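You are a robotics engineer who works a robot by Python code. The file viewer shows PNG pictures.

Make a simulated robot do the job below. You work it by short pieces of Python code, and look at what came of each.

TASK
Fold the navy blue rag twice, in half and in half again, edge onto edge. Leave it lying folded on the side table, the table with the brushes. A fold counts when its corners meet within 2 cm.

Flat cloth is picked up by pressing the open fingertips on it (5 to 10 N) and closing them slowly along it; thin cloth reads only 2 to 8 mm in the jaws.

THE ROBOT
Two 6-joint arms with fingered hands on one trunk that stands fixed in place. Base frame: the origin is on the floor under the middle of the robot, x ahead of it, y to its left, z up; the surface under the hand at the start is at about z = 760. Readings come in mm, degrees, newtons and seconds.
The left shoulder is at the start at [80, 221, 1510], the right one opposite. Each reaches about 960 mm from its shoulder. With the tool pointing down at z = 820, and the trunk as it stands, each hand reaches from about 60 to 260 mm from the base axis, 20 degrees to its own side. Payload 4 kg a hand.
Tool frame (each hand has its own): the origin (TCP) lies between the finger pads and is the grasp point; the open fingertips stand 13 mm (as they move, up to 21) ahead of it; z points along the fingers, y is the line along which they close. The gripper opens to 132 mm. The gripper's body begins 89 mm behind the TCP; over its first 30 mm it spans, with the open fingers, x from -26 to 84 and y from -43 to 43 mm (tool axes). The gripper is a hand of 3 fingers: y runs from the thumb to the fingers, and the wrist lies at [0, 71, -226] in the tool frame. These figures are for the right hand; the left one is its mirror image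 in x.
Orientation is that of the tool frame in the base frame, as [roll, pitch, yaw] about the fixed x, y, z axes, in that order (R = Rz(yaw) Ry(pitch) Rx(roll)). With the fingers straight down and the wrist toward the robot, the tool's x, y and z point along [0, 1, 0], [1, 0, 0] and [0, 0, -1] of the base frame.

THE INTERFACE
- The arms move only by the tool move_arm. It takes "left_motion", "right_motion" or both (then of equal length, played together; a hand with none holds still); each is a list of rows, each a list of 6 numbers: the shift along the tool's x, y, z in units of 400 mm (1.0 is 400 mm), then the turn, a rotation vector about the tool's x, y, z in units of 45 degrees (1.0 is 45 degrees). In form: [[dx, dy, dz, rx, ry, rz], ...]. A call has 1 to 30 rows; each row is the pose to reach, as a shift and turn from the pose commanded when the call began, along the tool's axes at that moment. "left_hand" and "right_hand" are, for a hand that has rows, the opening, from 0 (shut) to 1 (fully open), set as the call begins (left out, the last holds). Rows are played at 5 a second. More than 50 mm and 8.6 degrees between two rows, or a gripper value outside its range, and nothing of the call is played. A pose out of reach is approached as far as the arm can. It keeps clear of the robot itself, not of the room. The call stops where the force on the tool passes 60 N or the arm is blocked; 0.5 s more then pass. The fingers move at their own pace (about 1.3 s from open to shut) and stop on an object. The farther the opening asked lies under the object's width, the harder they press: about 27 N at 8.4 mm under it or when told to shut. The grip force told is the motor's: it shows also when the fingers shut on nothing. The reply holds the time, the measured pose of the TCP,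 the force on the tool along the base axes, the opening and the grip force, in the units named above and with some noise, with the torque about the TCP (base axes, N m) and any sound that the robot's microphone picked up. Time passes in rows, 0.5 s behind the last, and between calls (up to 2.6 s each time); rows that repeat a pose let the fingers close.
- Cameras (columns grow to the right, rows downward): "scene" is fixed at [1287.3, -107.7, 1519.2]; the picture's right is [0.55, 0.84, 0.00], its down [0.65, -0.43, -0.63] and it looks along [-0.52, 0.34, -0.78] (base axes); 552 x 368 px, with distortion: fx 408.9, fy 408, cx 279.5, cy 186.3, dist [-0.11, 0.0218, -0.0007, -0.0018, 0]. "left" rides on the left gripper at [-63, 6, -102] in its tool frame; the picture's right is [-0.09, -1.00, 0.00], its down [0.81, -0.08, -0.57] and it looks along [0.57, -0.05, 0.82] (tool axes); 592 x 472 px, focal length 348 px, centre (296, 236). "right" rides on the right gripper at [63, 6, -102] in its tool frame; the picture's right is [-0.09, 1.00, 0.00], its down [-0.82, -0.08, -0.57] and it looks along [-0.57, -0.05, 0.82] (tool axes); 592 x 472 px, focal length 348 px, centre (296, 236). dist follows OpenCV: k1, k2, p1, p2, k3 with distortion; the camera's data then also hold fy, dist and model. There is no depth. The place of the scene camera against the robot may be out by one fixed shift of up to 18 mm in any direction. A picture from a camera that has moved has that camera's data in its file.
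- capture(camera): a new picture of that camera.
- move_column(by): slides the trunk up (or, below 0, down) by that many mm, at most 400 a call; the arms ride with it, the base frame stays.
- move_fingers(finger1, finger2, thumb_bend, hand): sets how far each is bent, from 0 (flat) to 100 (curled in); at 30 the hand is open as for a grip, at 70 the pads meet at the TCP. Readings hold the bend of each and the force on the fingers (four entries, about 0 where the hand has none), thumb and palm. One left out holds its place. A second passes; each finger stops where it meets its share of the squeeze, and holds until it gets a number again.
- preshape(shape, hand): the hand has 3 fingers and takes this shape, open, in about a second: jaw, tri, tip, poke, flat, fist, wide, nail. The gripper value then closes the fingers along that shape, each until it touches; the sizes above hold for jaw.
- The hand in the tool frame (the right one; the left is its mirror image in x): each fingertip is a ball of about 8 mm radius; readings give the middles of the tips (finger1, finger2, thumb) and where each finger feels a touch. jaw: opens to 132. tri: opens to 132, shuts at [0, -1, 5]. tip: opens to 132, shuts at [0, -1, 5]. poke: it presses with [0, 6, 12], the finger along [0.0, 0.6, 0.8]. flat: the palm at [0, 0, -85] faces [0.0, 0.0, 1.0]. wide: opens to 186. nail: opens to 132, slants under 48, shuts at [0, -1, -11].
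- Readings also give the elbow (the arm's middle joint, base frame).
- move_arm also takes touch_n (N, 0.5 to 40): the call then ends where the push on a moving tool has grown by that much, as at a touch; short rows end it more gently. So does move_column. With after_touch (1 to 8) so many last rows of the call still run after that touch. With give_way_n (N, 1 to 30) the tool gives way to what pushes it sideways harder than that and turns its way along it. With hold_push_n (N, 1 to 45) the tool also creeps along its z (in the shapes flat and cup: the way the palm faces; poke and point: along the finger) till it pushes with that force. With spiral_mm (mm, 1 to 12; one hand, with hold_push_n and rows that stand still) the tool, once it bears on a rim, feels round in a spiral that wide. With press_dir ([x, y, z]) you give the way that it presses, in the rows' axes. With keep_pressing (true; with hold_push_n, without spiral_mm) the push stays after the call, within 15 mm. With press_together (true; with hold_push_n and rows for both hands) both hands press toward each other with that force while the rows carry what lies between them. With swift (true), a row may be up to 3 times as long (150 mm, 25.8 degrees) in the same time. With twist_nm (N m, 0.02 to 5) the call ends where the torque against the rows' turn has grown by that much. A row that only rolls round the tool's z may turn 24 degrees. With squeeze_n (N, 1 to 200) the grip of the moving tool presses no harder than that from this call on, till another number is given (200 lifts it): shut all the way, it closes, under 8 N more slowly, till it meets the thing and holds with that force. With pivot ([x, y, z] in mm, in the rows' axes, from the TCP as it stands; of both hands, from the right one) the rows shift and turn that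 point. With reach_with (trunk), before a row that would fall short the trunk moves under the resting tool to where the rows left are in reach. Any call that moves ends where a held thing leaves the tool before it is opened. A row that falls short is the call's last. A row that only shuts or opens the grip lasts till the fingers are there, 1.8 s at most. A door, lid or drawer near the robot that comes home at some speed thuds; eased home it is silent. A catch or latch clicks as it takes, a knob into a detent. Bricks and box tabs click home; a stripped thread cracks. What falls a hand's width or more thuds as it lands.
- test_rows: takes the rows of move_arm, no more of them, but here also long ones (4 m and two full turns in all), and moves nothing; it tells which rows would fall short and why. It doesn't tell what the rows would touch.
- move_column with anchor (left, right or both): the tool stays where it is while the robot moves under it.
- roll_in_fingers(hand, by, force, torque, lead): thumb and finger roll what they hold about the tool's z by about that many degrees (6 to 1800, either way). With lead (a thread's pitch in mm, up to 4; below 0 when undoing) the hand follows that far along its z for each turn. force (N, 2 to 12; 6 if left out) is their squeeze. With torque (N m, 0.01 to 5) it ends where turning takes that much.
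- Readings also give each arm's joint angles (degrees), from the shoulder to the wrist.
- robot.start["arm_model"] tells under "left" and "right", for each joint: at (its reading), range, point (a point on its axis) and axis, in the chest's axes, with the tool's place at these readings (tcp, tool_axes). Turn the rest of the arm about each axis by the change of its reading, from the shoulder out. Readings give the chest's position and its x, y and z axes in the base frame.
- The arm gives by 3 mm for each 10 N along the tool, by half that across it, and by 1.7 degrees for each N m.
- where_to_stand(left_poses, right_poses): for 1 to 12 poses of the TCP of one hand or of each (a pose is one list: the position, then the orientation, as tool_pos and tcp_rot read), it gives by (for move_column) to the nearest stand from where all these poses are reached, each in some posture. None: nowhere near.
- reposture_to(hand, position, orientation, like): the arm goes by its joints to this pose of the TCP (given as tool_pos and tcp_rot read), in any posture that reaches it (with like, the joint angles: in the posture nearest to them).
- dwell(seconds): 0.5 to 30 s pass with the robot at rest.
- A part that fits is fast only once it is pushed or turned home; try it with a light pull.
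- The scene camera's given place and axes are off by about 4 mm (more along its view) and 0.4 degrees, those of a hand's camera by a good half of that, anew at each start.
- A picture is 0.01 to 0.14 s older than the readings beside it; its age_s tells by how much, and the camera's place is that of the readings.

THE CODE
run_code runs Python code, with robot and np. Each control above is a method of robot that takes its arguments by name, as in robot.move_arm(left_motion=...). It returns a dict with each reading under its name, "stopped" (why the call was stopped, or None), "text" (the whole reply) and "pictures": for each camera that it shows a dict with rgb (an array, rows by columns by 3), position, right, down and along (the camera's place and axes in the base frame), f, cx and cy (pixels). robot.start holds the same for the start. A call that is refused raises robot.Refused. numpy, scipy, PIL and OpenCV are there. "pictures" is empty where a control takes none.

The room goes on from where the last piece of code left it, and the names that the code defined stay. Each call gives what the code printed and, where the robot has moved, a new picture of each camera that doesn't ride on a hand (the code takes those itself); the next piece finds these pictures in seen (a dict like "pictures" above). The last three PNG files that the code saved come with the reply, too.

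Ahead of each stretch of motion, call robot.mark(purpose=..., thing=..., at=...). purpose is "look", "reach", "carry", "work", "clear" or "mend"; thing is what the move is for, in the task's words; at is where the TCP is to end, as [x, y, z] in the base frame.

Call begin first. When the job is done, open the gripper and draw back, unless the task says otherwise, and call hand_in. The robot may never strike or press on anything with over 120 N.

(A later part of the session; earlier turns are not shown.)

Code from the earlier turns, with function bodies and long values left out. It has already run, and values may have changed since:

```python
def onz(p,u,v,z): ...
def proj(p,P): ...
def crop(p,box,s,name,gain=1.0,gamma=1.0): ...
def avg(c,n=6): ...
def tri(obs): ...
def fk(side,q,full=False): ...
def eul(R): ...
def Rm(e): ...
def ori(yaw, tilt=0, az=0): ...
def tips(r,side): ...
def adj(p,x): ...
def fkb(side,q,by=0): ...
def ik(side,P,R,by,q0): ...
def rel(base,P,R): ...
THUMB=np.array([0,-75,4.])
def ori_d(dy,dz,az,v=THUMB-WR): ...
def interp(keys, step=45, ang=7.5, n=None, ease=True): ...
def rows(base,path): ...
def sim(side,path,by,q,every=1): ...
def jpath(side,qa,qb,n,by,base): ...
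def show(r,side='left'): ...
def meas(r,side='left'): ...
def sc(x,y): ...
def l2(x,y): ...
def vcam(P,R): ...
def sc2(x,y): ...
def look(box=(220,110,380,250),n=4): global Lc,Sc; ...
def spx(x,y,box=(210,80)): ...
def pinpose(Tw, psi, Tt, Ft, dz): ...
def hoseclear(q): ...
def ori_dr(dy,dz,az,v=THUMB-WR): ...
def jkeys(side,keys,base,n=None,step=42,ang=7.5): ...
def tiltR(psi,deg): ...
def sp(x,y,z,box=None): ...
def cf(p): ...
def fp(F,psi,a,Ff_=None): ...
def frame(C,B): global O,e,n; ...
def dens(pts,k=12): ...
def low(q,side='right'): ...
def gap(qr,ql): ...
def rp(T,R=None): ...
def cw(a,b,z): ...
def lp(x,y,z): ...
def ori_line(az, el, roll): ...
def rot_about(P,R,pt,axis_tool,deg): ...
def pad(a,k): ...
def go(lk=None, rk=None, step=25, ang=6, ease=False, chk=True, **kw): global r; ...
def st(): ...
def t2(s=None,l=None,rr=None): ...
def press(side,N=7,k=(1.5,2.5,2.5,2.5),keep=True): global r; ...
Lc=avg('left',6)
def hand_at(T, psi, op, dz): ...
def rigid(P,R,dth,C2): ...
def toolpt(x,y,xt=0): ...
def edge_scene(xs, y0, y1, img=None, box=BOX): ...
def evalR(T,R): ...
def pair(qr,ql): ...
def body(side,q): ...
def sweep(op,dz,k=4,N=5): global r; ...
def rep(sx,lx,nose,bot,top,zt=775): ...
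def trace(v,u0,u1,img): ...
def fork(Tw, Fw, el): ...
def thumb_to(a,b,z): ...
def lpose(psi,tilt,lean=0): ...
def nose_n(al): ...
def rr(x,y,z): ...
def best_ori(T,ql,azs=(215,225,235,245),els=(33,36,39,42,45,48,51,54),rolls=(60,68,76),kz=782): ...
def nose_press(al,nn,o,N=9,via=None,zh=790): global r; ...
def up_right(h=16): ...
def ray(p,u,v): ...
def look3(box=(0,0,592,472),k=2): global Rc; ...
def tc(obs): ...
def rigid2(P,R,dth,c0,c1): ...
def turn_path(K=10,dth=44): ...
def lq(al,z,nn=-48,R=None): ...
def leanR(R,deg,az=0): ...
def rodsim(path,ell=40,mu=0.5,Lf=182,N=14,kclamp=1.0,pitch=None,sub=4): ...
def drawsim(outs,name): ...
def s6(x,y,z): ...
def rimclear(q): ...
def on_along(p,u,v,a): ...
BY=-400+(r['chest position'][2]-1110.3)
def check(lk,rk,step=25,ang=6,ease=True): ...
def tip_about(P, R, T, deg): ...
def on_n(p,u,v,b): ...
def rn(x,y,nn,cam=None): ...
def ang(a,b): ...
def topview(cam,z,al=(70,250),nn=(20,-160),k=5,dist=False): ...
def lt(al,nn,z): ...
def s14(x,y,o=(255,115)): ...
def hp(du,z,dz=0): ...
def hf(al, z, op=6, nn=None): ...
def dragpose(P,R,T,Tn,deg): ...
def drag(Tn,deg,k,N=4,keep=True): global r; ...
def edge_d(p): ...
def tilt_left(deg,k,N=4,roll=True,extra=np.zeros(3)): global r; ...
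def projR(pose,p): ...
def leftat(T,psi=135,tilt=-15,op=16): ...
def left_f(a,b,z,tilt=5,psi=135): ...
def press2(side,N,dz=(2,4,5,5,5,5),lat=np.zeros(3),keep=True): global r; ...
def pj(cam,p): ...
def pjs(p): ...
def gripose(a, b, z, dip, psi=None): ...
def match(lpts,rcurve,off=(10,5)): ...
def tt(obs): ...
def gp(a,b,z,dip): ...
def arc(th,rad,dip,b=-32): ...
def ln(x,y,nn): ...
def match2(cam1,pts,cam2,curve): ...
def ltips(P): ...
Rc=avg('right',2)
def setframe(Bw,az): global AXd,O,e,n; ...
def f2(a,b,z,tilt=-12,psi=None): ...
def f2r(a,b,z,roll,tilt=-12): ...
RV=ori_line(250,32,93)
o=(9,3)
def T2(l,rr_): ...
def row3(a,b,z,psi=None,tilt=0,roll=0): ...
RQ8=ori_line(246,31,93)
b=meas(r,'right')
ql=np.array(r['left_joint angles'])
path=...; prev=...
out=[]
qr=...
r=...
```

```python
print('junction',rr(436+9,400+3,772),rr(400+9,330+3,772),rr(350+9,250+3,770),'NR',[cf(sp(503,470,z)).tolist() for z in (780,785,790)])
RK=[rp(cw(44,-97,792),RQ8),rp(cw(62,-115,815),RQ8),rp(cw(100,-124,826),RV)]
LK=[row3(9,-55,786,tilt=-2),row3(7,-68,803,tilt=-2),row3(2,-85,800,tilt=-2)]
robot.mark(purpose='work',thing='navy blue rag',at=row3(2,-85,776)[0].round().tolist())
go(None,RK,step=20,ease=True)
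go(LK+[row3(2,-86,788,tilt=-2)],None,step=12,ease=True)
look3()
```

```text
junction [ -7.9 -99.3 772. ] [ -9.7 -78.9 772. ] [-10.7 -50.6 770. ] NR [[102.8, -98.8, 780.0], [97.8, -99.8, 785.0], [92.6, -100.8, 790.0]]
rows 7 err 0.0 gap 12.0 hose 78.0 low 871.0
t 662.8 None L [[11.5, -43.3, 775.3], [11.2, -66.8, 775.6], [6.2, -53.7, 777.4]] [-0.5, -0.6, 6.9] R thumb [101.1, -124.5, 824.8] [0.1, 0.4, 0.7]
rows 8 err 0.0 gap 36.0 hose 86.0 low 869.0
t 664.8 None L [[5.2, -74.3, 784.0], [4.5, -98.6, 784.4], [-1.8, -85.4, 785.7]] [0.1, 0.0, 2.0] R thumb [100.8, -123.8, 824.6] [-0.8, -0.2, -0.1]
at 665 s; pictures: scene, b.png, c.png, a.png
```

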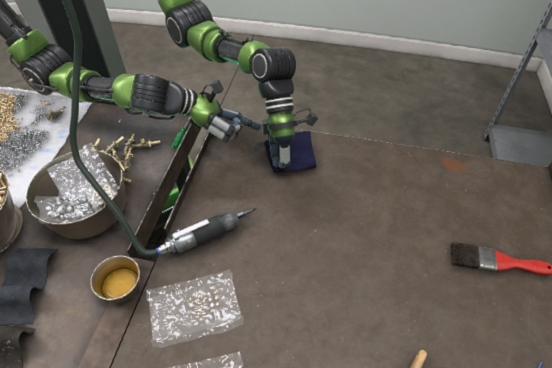

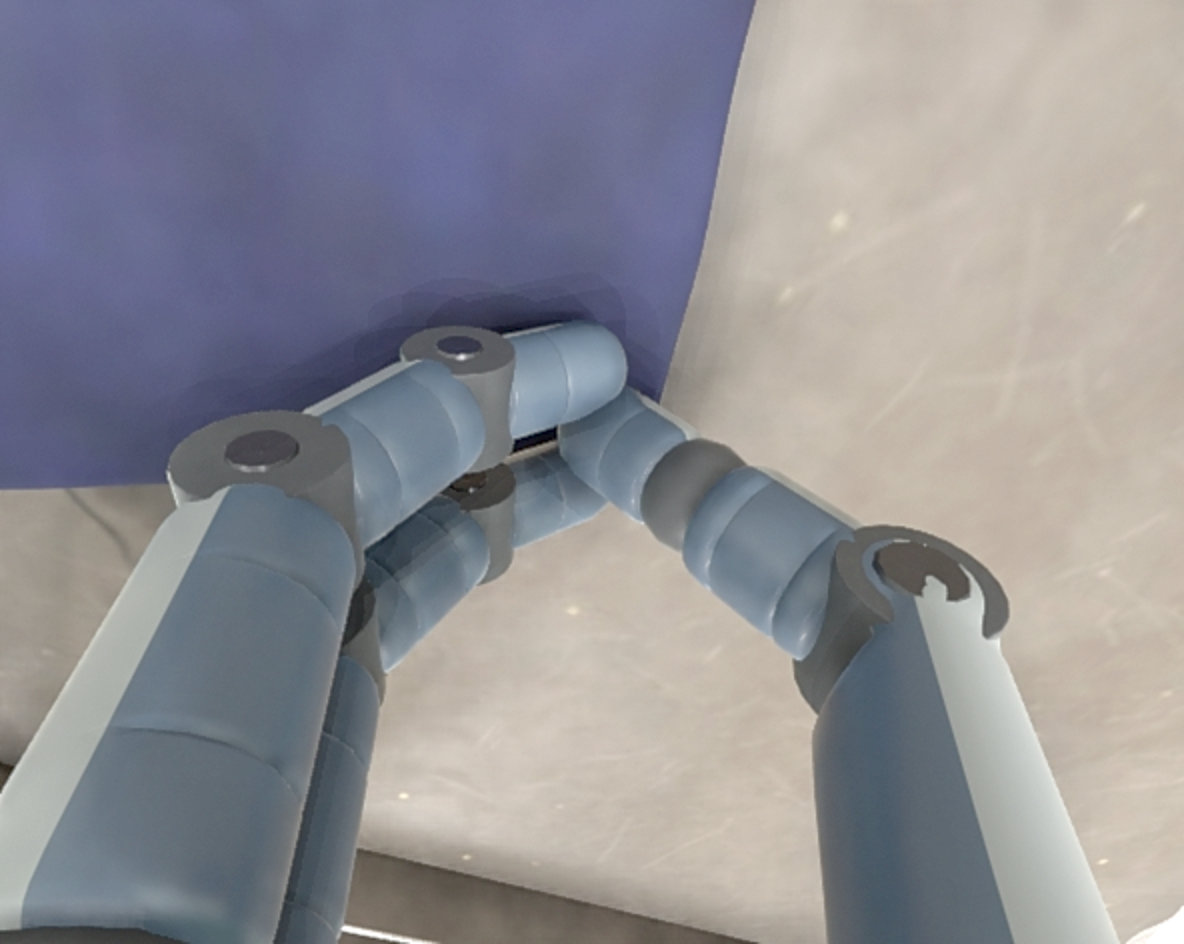

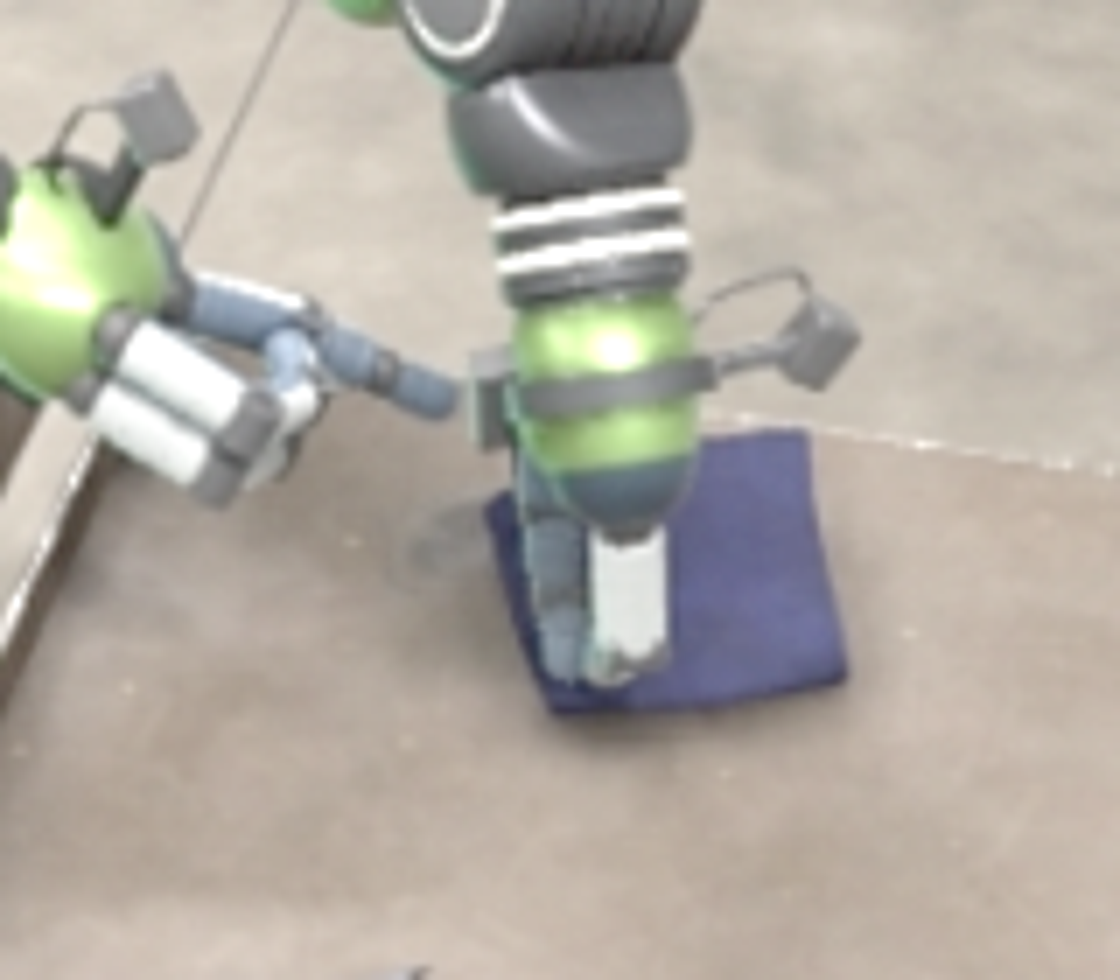

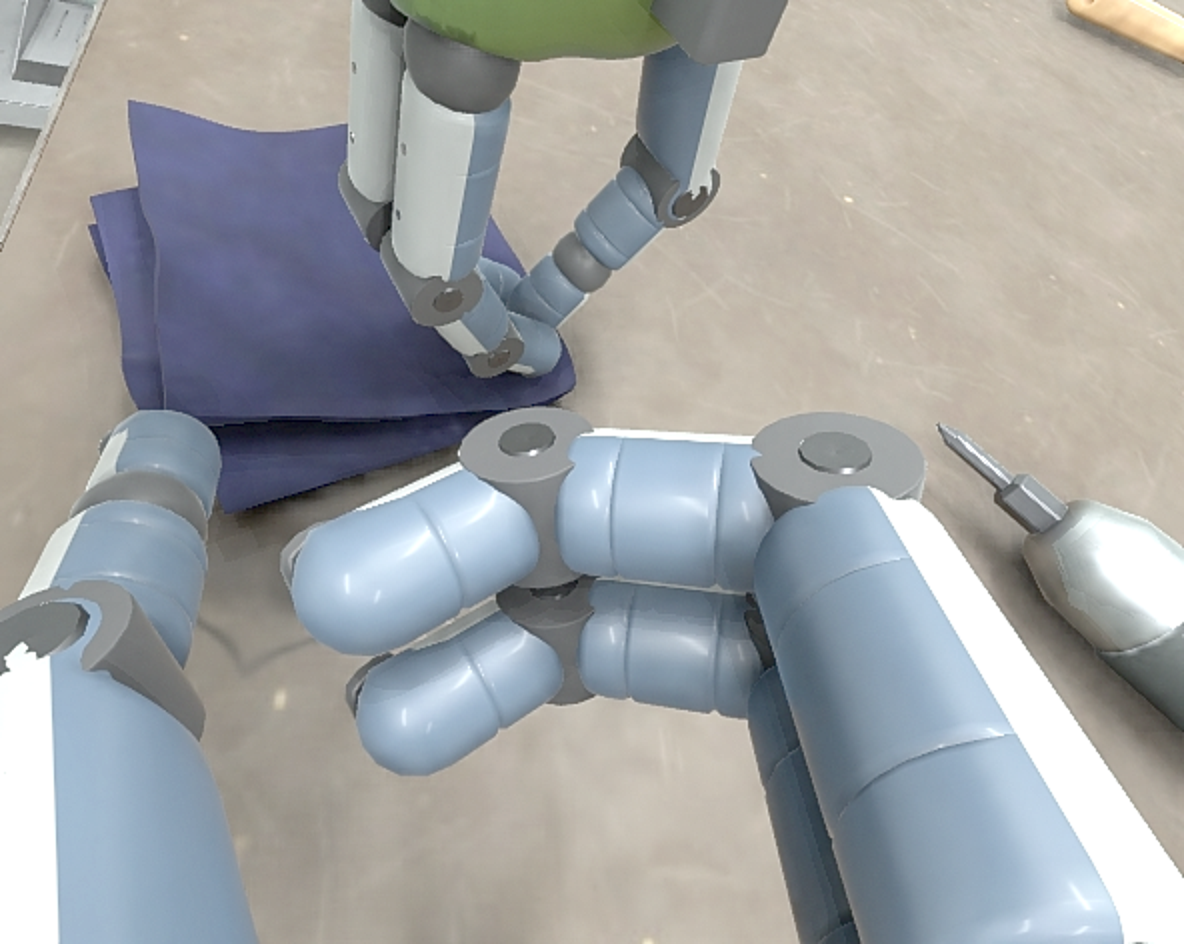

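```python
print('NL',rr(225+9,513+3,762),'junction',rr(577+9,385+3,770))
press2('left',14,dz=(3,6,8,8,8,8),keep=False)
look3()
```

```text
NL [  97.3 -107.5  762. ] junction [ -10.2 -108.3  770. ]
t 666.4 None L [[4.8, -75.9, 777.0], [3.2, -98.9, 776.8], [-2.0, -86.1, 777.6]] [-3.2, -0.8, 13.8] R thumb [101.3, -124.6, 825.0] [-0.4, 0.8, 0.2]
at 666 s; pictures: scene, b.png, c.png, a.png
```

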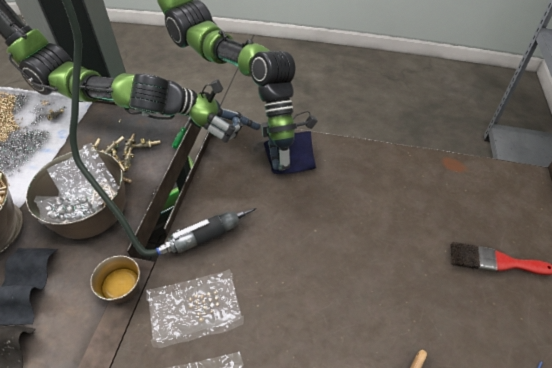

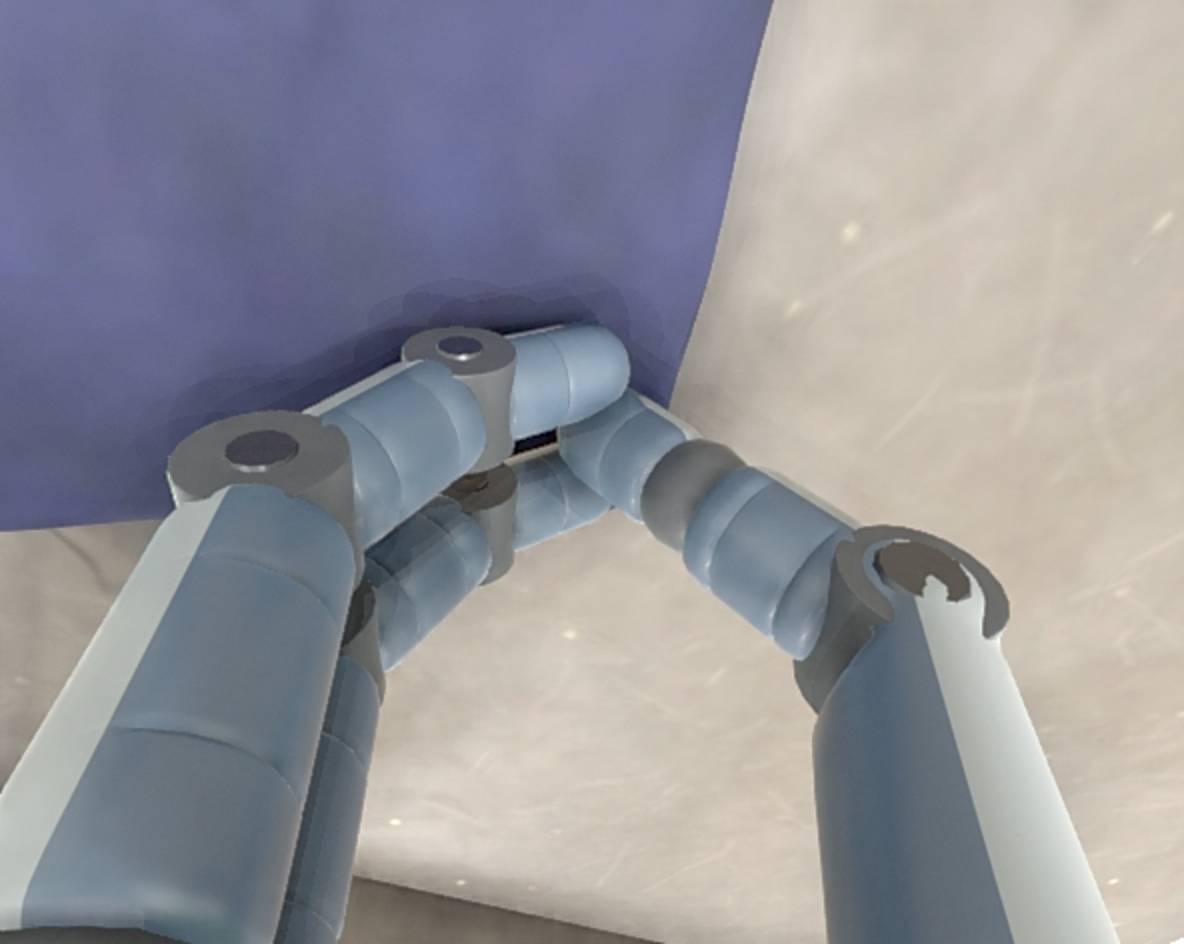

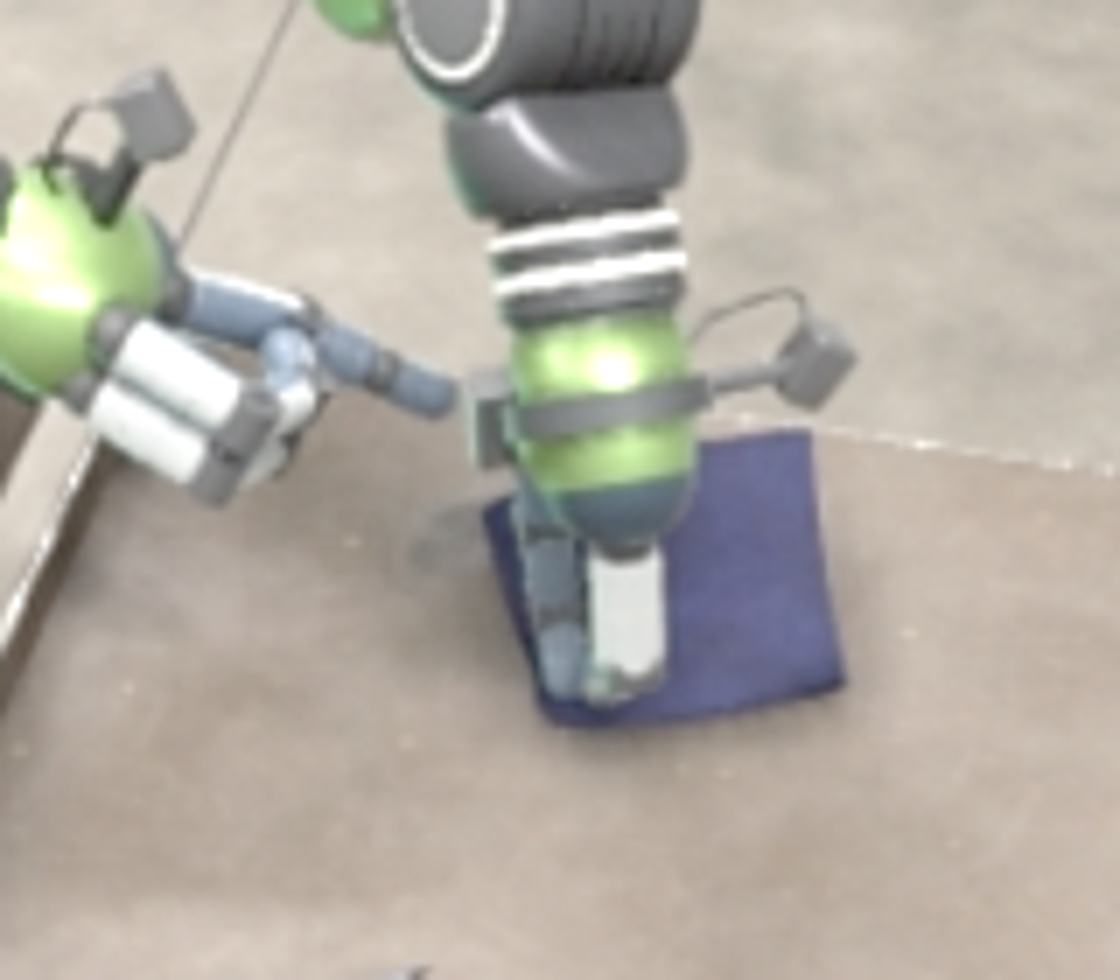

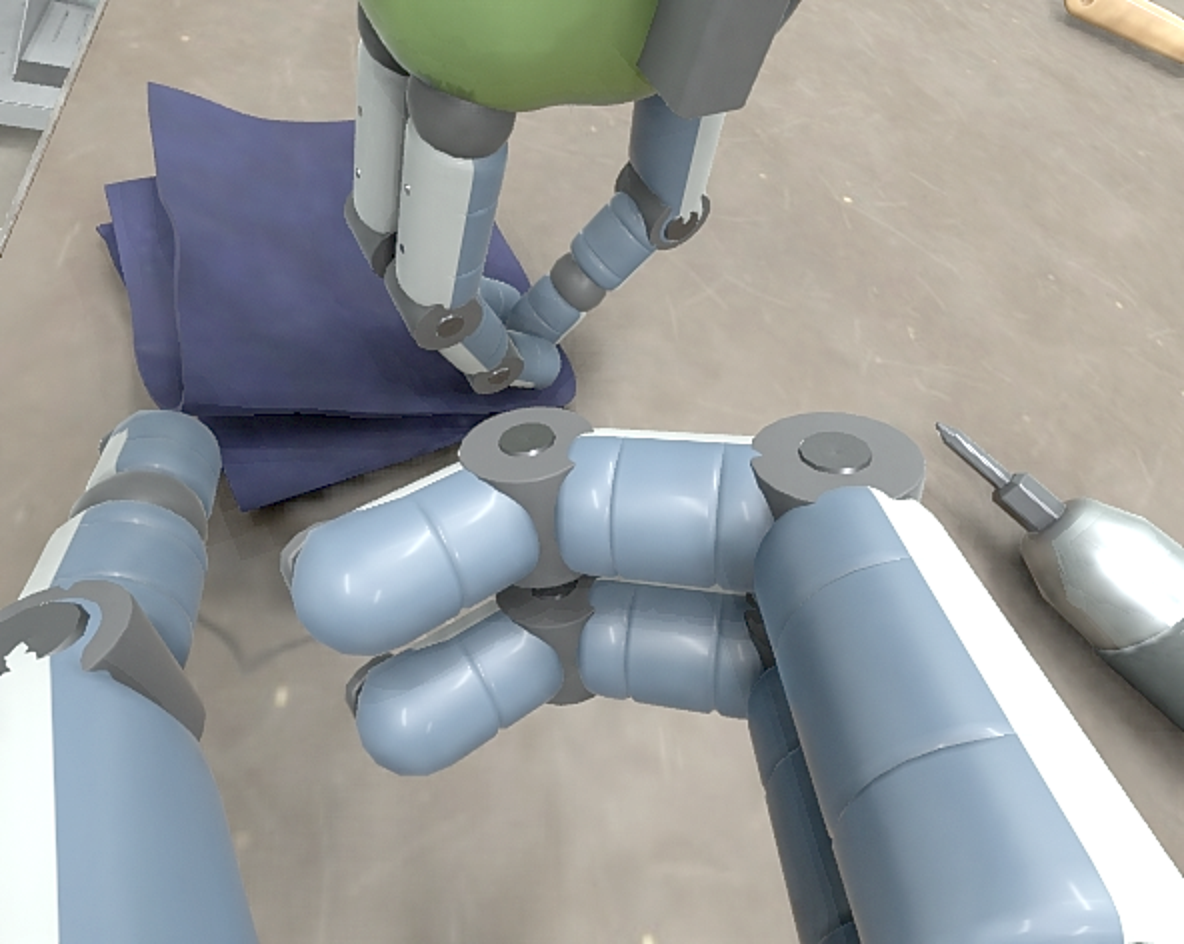

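```python
robot.mark(purpose='clear',thing='navy blue rag',at=gripose(128,-38,850,62)[0].round().tolist())
go([row3(3,-86,806,tilt=-3),row3(30,-62,845,tilt=-10),gripose(130,-38,858,62)],step=26,ease=True,left_hand=0.13,squeeze_n=200)
look3()
```

```text
rows 10 err 0.0 gap 35.0 hose 86.0 low 869.0
t 668.9 None L [[144.9, -24.7, 839.0], [144.3, -48.9, 839.3], [115.7, -36.3, 858.0]] [0.0, 0.2, -0.6] R thumb [100.6, -123.9, 824.3] [0.2, 0.5, -0.4]
at 669 s; pictures: scene, b.png, c.png, a.png
```

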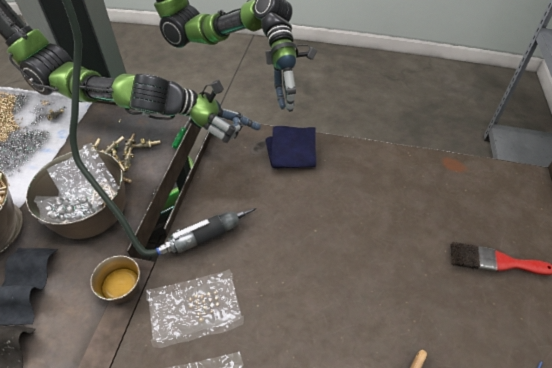

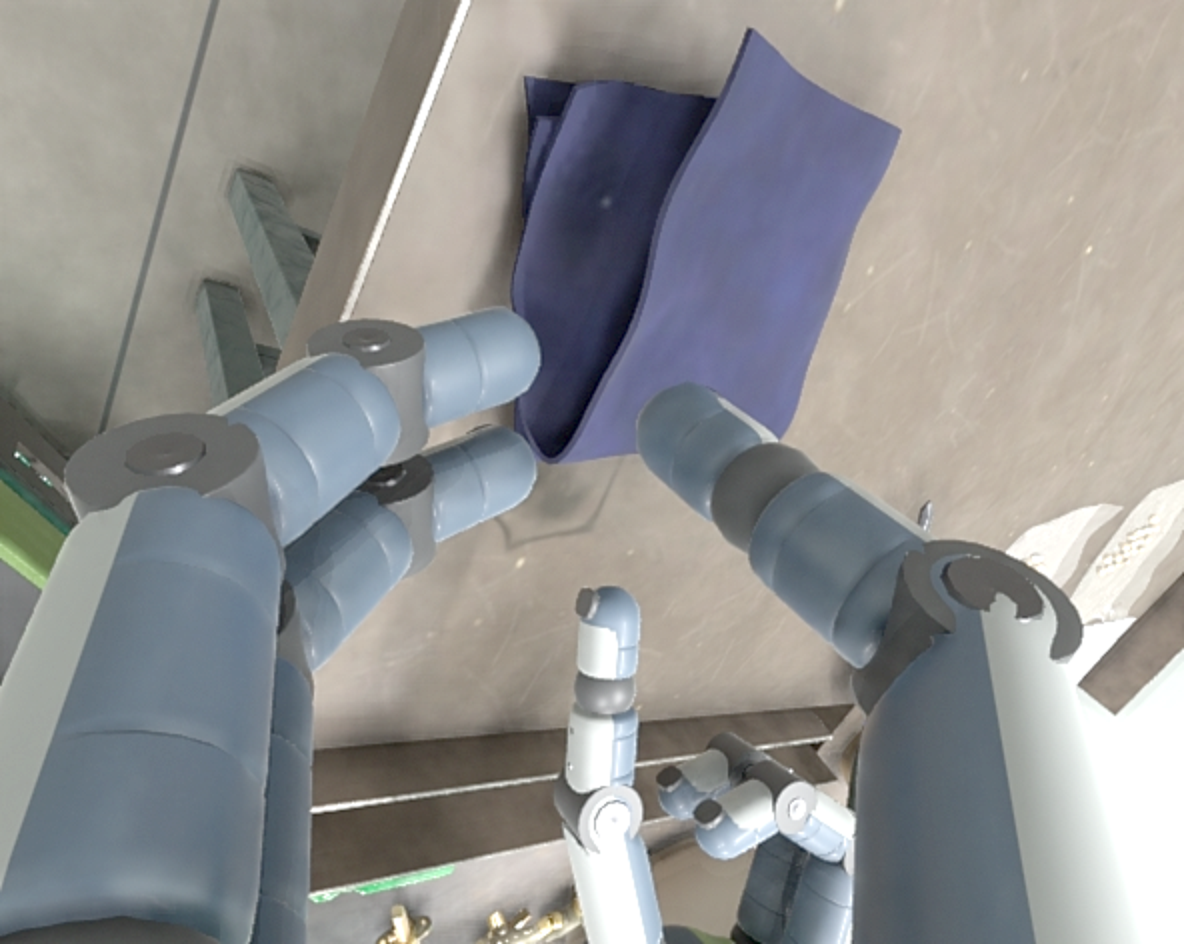

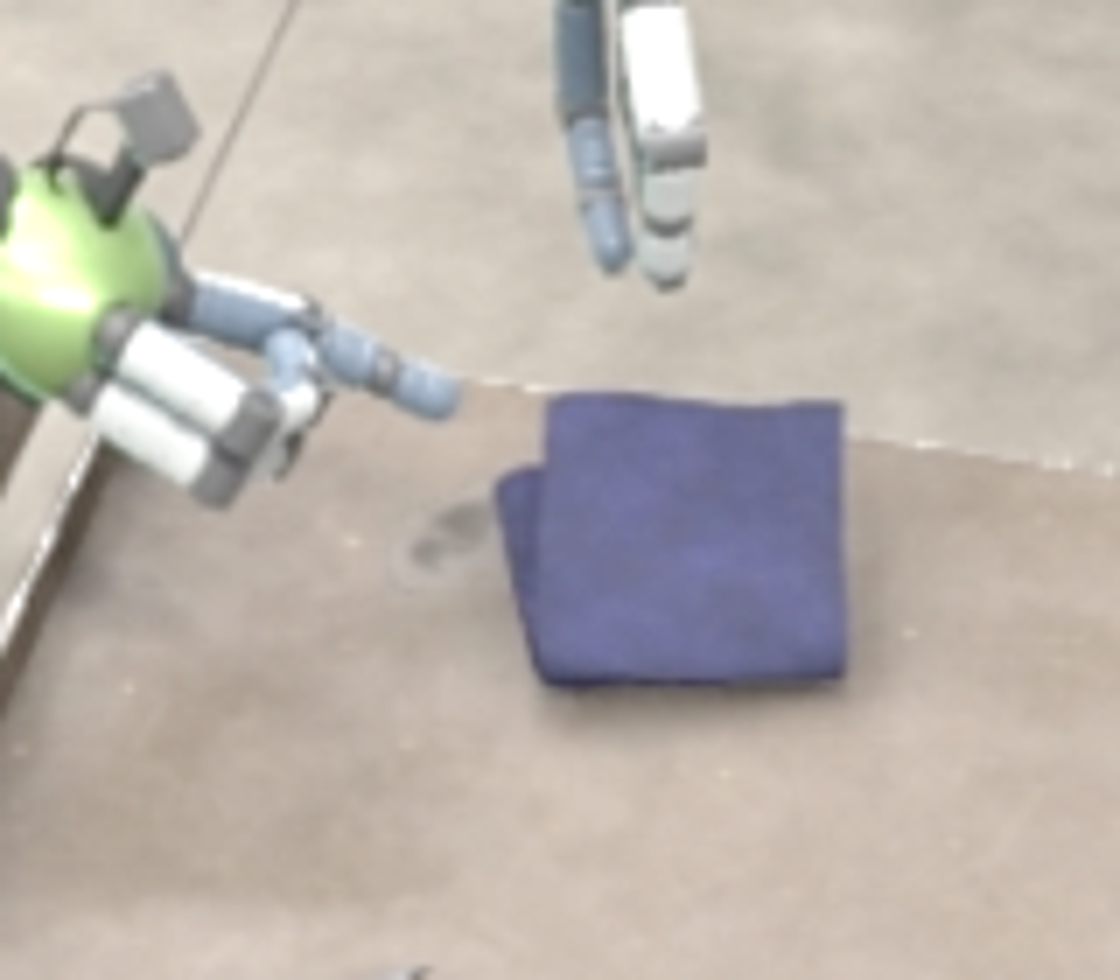

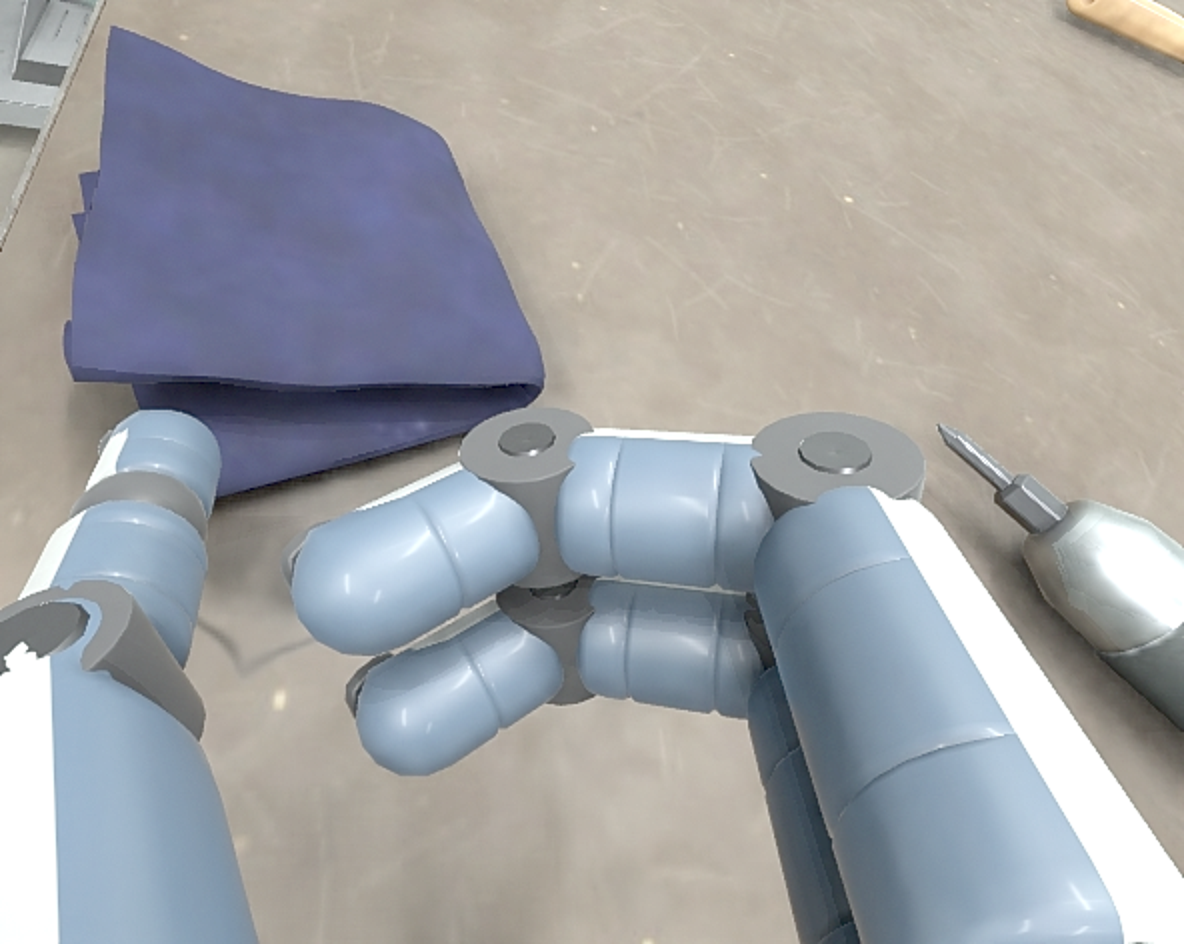

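```python
Lc_g,Rc_g=Lc,Rc
crop(Lc,(245,5,465,240),5,'b.png',1.6,0.55); crop(Rc,(15,5,295,265),4,'a.png',1.6,0.55)
print('B',lp(524,76,763.5))
print('A',T2((537,117),(72,214)))
print('D',T2((574,86),(79,174)))
print('C',T2((750,28),(112,26)))
print('NR',T2((550,462),(72,380)))
print('tip',T2((901,130),(445,142)),'junction',T2((790,425),(542,385)))
print('C free');match([(780,58),(810,80),(845,102),(880,121)],[(112,26),(150,42),(200,63),(250,85),(300,97),(360,100),(400,112),(430,128),(447,145)],off=o)
print('C end'); match([(735,65),(710,125),(675,185),(652,250),(637,315),(610,375),(580,430)],[(112,26),(104,100),(98,180),(85,225),(74,270),(72,330),(73,375)],off=o)
print('hem'); match([(580,460),(630,455),(780,440)],[(72,380),(130,383),(200,380),(260,385),(330,388),(400,386),(470,384),(535,383)],off=o)
print('base hem',[rr(x+9,y+3,762).tolist() for x,y in [(222,496),(330,468),(460,437)]],'NL',[cf(sp(497,487,z)).tolist() for z in (765,770)])
```

```text
B [109.    6.4 763.5]
A ([107.8, -1.2, 770.1], [0.4, 0.4])
D ([102.0, 6.5, 777.0], [0.3, 0.3])
C ([80.0, 22.0, 809.5], [0.6, 0.6])
NR ([114.3, -82.5, 799.0], [1.4, 1.4])
tip ([-11.5, -1.9, 776.8], [0.4, 0.4]) junction ([1.5, -106.5, 776.2], [2.5, 2.5])
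C free
(780, 58) [ 67.9  16.8 805.5] 0.6
(810, 80) [ 50.4  12.2 797.5] 0.5
(845, 102) [ 33.    7.3 793.5] 0.7
(880, 121) [ 18.9   3.2 794. ] 0.8
C end
(735, 65) [ 82.   15.3 808.5] 1.3
(710, 125) [ 85.6   4.1 808.5] 0.8
(675, 185) [ 90.1  -8.6 805.5] 1.4
(652, 250) [ 94.1 -22.6 806. ] 0.1
(637, 315) [ 97.4 -37.1 808.5] 0.3
(610, 375) [103.2 -51.9 809. ] 0.6
(580, 430) [109.3 -67.5 807.5] 1.2
hem
(580, 460) [101.5 -86.4 795.5] 0.9
(630, 455) [ 81.9 -91.4 792. ] 0.6
(780, 440) [   7.  -108.5  781.5] 4.5
base hem [[97.0, -102.5, 762.0], [68.7, -104.7, 762.0], [30.2, -108.7, 762.0]] NL [[109.6, -99.9, 765.0], [104.6, -100.9, 770.0]]
at 669 s; pictures: b.png, a.png
```

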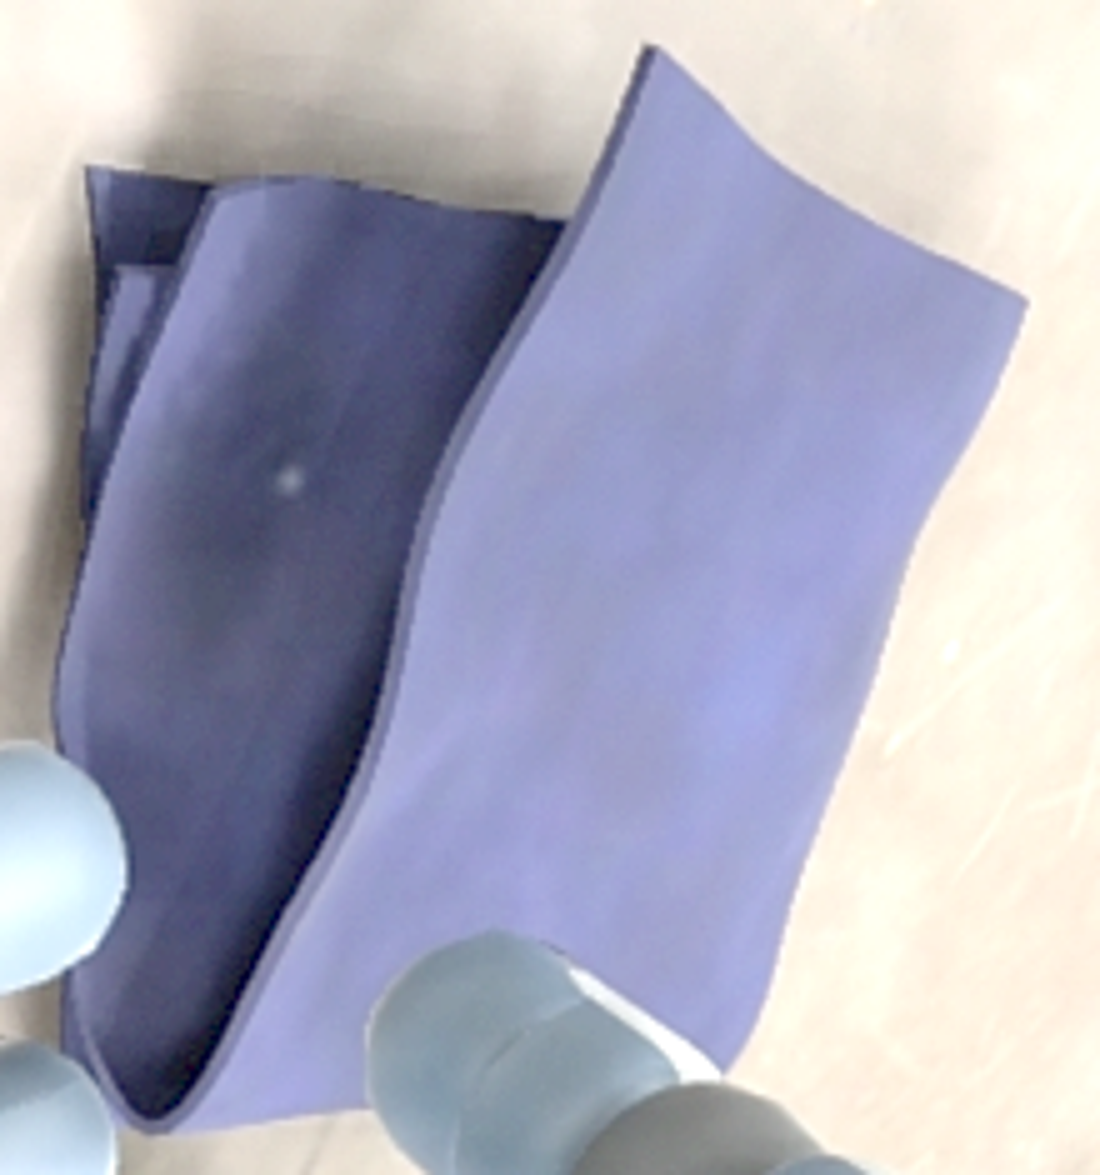

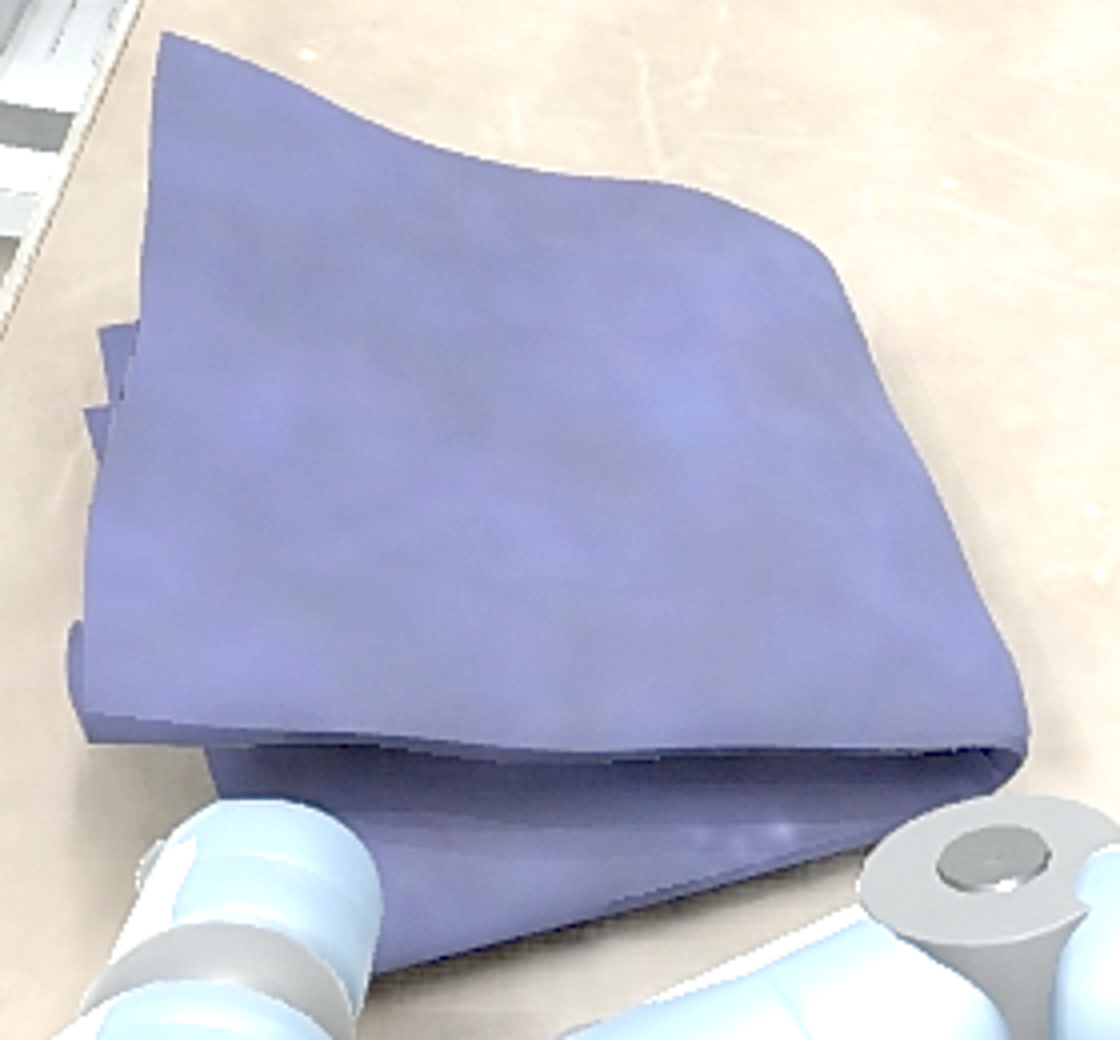

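```python
import scipy.sparse as sps, scipy.linalg as sla, time
from scipy.spatial import cKDTree
class Sheet:
    def __init__(s,Lgb=45,G=6000,h=3.0,yld=65,N=16):
        s.N=N; s.a=228/N; s.b=214/N; s.h=h; s.EI=Lgb**3; s.G=G; s.y=np.radians(yld); M=N+1; s.M=M
        idx=lambda i,j:i*M+j; s.idx=idx
        T=[]
        for i in range(N):
            for j in range(N):
                p,q,u,v=idx(i,j),idx(i+1,j),idx(i+1,j+1),idx(i,j+1)
                T+= [(p,q,u),(p,u,v)] if (i+j)%2==0 else [(p,q,v),(q,u,v)]
        s.T=np.array(T); s.ij=np.array([(i,j) for i in range(M) for j in range(M)]); s.uv=s.ij*[s.a,s.b]
        E={}
        for t in T:
            for k in range(3): E.setdefault(tuple(sorted((t[k],t[(k+1)%3]))),[]).append((t[k],t[(k+1)%3],t[(k+2)%3]))
        s.E=np.array(list(E)); s.l0=np.linalg.norm(s.uv[s.E[:,0]]-s.uv[s.E[:,1]],axis=1); s.dg=s.l0>17*16/N
        s.ke=np.where(s.dg,2*G,3e5)
        s.H=np.array([(v[0][0],v[0][1],v[0][2],v[1][2]) for v in E.values() if len(v)==2])
        le=np.linalg.norm(s.uv[s.H[:,0]]-s.uv[s.H[:,1]],axis=1); s.kb=s.EI*le**2/(s.a*s.b); s.th0=np.zeros(len(s.H))
        d=s.ij[s.H[:,0]]-s.ij[s.H[:,1]]; s.mid=(s.ij[s.H[:,0]]+s.ij[s.H[:,1]])/2
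        s.iline=d[:,0]==0; s.jline=d[:,1]==0
        s.m=np.zeros(M*M); np.add.at(s.m,s.T.ravel(),s.a*s.b/6); s.kc=1e5; s.pins=[]; s.balls=[]; s.fr=None; s.prev=None
    def ang(s,X,jac=False):
        x0,x1,x2,x3=[X[s.H[:,k]] for k in range(4)]; e=x1-x0; l=np.linalg.norm(e,axis=1)[:,None]
        n1=np.cross(e,x2-x0); n2=np.cross(x3-x0,e); a1=(n1**2).sum(1)[:,None]; a2=(n2**2).sum(1)[:,None]
        th=np.arctan2((np.cross(n2,n1)*e/l).sum(1),(n1*n2).sum(1))
        ref=s.th0 if s.prev is None else s.prev
        th=th-2*np.pi*np.round((th-ref)/(2*np.pi))
        if not jac: return th
        g2=l*n1/a1; g3=l*n2/a2; t2=((x2-x0)*e).sum(1)[:,None]/l**2; t3=((x3-x0)*e).sum(1)[:,None]/l**2
        return th,np.stack([-(1-t2)*g2-(1-t3)*g3,-t2*g2-t3*g3,g2,g3],1)
    def cand(s,X,mg=2.5):
        c=X[s.T].mean(1); L=cKDTree(c).query_ball_point(X,17.0)
        v=np.repeat(np.arange(len(X)),[len(x) for x in L]); t=np.concatenate(L).astype(int)
        k=(s.T[t]!=v[:,None]).all(1); v,t=v[k],t[k]; w,d=s.clo(X[v],X[s.T[t]]); k=np.linalg.norm(d,axis=1)<s.h+mg
        s.cv,s.ct=v[k],t[k]
    @staticmethod
    def clo(p,Tr):
        A,B,C=Tr[:,0],Tr[:,1],Tr[:,2]; u=B-A; v=C-A; q=p-A; dot=lambda x,y:(x*y).sum(1)
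        uu,uv,vv=dot(u,u),dot(u,v),dot(v,v); D=uu*vv-uv**2; b=(vv*dot(q,u)-uv*dot(q,v))/D; c=(uu*dot(q,v)-uv*dot(q,u))/D
        W=np.c_[1-b-c,b,c]; best=np.where((W>=0).all(1),0,1e18)
        for i,j in ((0,1),(1,2),(2,0)):
            ee=Tr[:,j]-Tr[:,i]; t=np.clip(dot(p-Tr[:,i],ee)/dot(ee,ee),0,1); dd=p-Tr[:,i]-t[:,None]*ee; d2=dot(dd,dd)+1e-12; k=d2<best
            Wn=np.zeros_like(W); Wn[:,i]=1-t; Wn[:,j]=t; W=np.where(k[:,None],Wn,W); best=np.minimum(best,d2)
        return W,p-(W[:,:,None]*Tr).sum(1)
    def terms(s,X,jac):
        out=[]  # (residual, stiffness, vertex ids, gradients)
        d=X[s.E[:,1]]-X[s.E[:,0]]; l=np.linalg.norm(d,axis=1); u=d/l[:,None]
        out.append((l-s.l0,s.ke,s.E,np.stack([-u,u],1)))
        if jac: th,g=s.ang(X,True)
        else: th,g=s.ang(X),None
        out.append((th-s.th0,s.kb,s.H,g))
        k=np.where(X[:,2]<s.h/2)[0]; out.append((X[k,2]-s.h/2,np.full(len(k),s.kc),k[:,None],np.tile([[[0,0,1.]]],(len(k),1,1))))
        if len(s.cv):
            W,d=s.clo(X[s.cv],X[s.T[s.ct]]); l=np.linalg.norm(d,axis=1); k=l<s.h; u=d[k]/l[k,None]
            out.append((l[k]-s.h,np.full(k.sum(),s.kc),np.c_[s.cv[k],s.T[s.ct[k]]],np.concatenate([u[:,None],-W[k][:,:,None]*u[:,None]],1)))
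        for v,ax,val,kk,one in s.pins:
            v=np.atleast_1d(v); rr_=X[v]@ax-val; k=(rr_>0) if one else np.ones(len(v),bool)
            out.append((rr_[k],np.full(k.sum(),kk),v[k][:,None],np.tile(np.array(ax,float)[None,None],(k.sum(),1,1))))
        return out
    def en(s,X): return sum((0.5*k*r_**2).sum() for r_,k,_,_ in s.terms(X,False))+s.m@X[:,2]
    def solve(s,it=200,tol=0.01,mx=1.2,plastic=True):
        X=s.X; lam=30.; nn=X.size; V=np.zeros_like(X); calm=0
        for k_ in range(it):
            s.cand(X); g=np.zeros(nn); g[2::3]=s.m; R_=[];C_=[];D_=[]; off=0; rs=[]
            for r_,k,v,gr in s.terms(X,True):
                if len(r_)==0: continue
                w=np.sqrt(k); cols=(v[:,:,None]*3+np.arange(3)).reshape(len(r_),-1); R_.append(np.repeat(np.arange(len(r_))+off,cols.shape[1])); C_.append(cols.ravel()); D_.append((gr.reshape(len(r_),-1)*w[:,None]).ravel()); rs.append(r_*w); off+=len(r_)
            J=sps.csr_matrix((np.concatenate(D_),(np.concatenate(R_),np.concatenate(C_))),shape=(off,nn)); g+=J.T@np.concatenate(rs)
            Hs=(J.T@J+lam*sps.identity(nn)).tocsc()
            dx=-sps.linalg.splu(Hs,permc_spec='MMD_AT_PLUS_A',diag_pivot_thresh=0,options=dict(SymmetricMode=True)).solve(g).reshape(-1,3)
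            m_=np.abs(dx).max(); dx*=min(1,mx/m_); E0=s.en(X); al=1
            while al>0.02 and s.en(X+al*dx)>E0: al*=0.5
            X=X+al*dx; lam=max(lam*0.7,1.) if al==1 else min(lam*1.5,1e4)
            th=s.ang(X); s.prev=th
            if plastic: s.th0=np.clip(s.th0,th-s.y,th+s.y)
            calm=calm+1 if np.abs(al*dx).max()<tol else 0
            if calm>5: break
        s.X=X; return k_
    def fold(s,R=10.,c=8.0):
        i,j=s.ij[:,0],s.ij[:,1]; t=(i-c)*s.a; off=np.sign(j-8)*s.h/2*1.02; y=-np.abs(j-8)*s.b*-1-107
        ph=np.clip(t/R,-np.pi/2,np.pi/2); ex=np.maximum(np.abs(t)-np.pi/2*R,0); rad=R-off
        s.X=np.c_[R-rad*np.cos(ph)+ex,y,R+s.h+rad*np.sin(ph)]; s.prev=None; s.th0=np.zeros(len(s.H)); s.prev=s.ang(s.X); s.sg=np.sign(s.prev)
    def rest(s,outer,inner,hemb,hemf):
        # each: function (line, position in cells from the junction) -> degrees
        s.th0=np.zeros(len(s.H)); ph=s.prev
        so=np.sign(ph[s.iline&(s.mid[:,0]==8)&(s.mid[:,1]==2.5)][0]); sh=np.sign(ph[s.jline&(s.mid[:,1]==8)&(s.mid[:,0]==2.5)][0])
        for k,(mi,mj) in enumerate(s.mid):
            if s.iline[k]: s.th0[k]=so*np.radians(outer(int(mi),8-mj)) if mj<8 else -so*np.radians(inner(int(mi),mj-8))
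            elif s.jline[k]: s.th0[k]=sh*np.radians(hemb(int(mj),8-mi) if mi<8 else hemf(int(mj),mi-8))
    def rep(s):
        X=s.X; P=lambda i,j:X[s.idx(i,j)]; B=P(0,0); ex=B-P(6,0); ex[2]=0; ex/=np.linalg.norm(ex); ey=np.array([-ex[1],ex[0],0])
        f=lambda p:[round((p-B)@ex),round((p-B)@ey),round(p[2]+760)]
        return dict(A=f(P(0,16)),D=f(P(16,16)),C=f(P(16,0)),NL=f(P(0,8)),NR=f(P(16,8)),tipo=f(min((P(i,0) for i in range(5,12)),key=lambda p:p@ex)),top=round(max(P(i,0)[2] for i in (9,10,11))+760),hb=round(max(P(0,j)[2] for j in range(8,13))+760))
import scipy.sparse.linalg
S=Sheet(); S.fold()
Xp=S.X+np.random.randn(*S.X.shape)*0.3; th,g=S.ang(Xp,True); dX=np.random.randn(*Xp.shape)*1e-5
print(np.abs((S.ang(Xp+dX)-th)-(g*dX[S.H]).sum((1,2))).max(),np.abs(S.ang(Xp+dX)-th).max())
D=lambda d:(lambda l,p:d.get(l,0))
S.rest(D({8:100}),D({8:100}),D({8:100}),D({8:100})); t0=time.time(); k=S.solve(150); print(k,time.time()-t0,S.rep())
```

```text
1.084804197002304e-11 6.043788322198165e-06
149 3.458505392074585 {'A': [9, -5, 765], 'D': [8, -6, 768], 'C': [-4, 1, 777], 'NL': [2, -107, 762], 'NR': [-2, -101, 803], 'tipo': [-114, 0, 765], 'top': 779, 'hb': 775}
at 669 s; pictures: none, as the robot has not moved
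```

```python
import inspect
look3()
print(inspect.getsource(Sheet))
```

```text
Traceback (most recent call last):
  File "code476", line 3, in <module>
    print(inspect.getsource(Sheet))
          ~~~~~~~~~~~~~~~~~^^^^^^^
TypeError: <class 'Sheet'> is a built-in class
at 669 s; pictures: b.png, c.png, a.png
```

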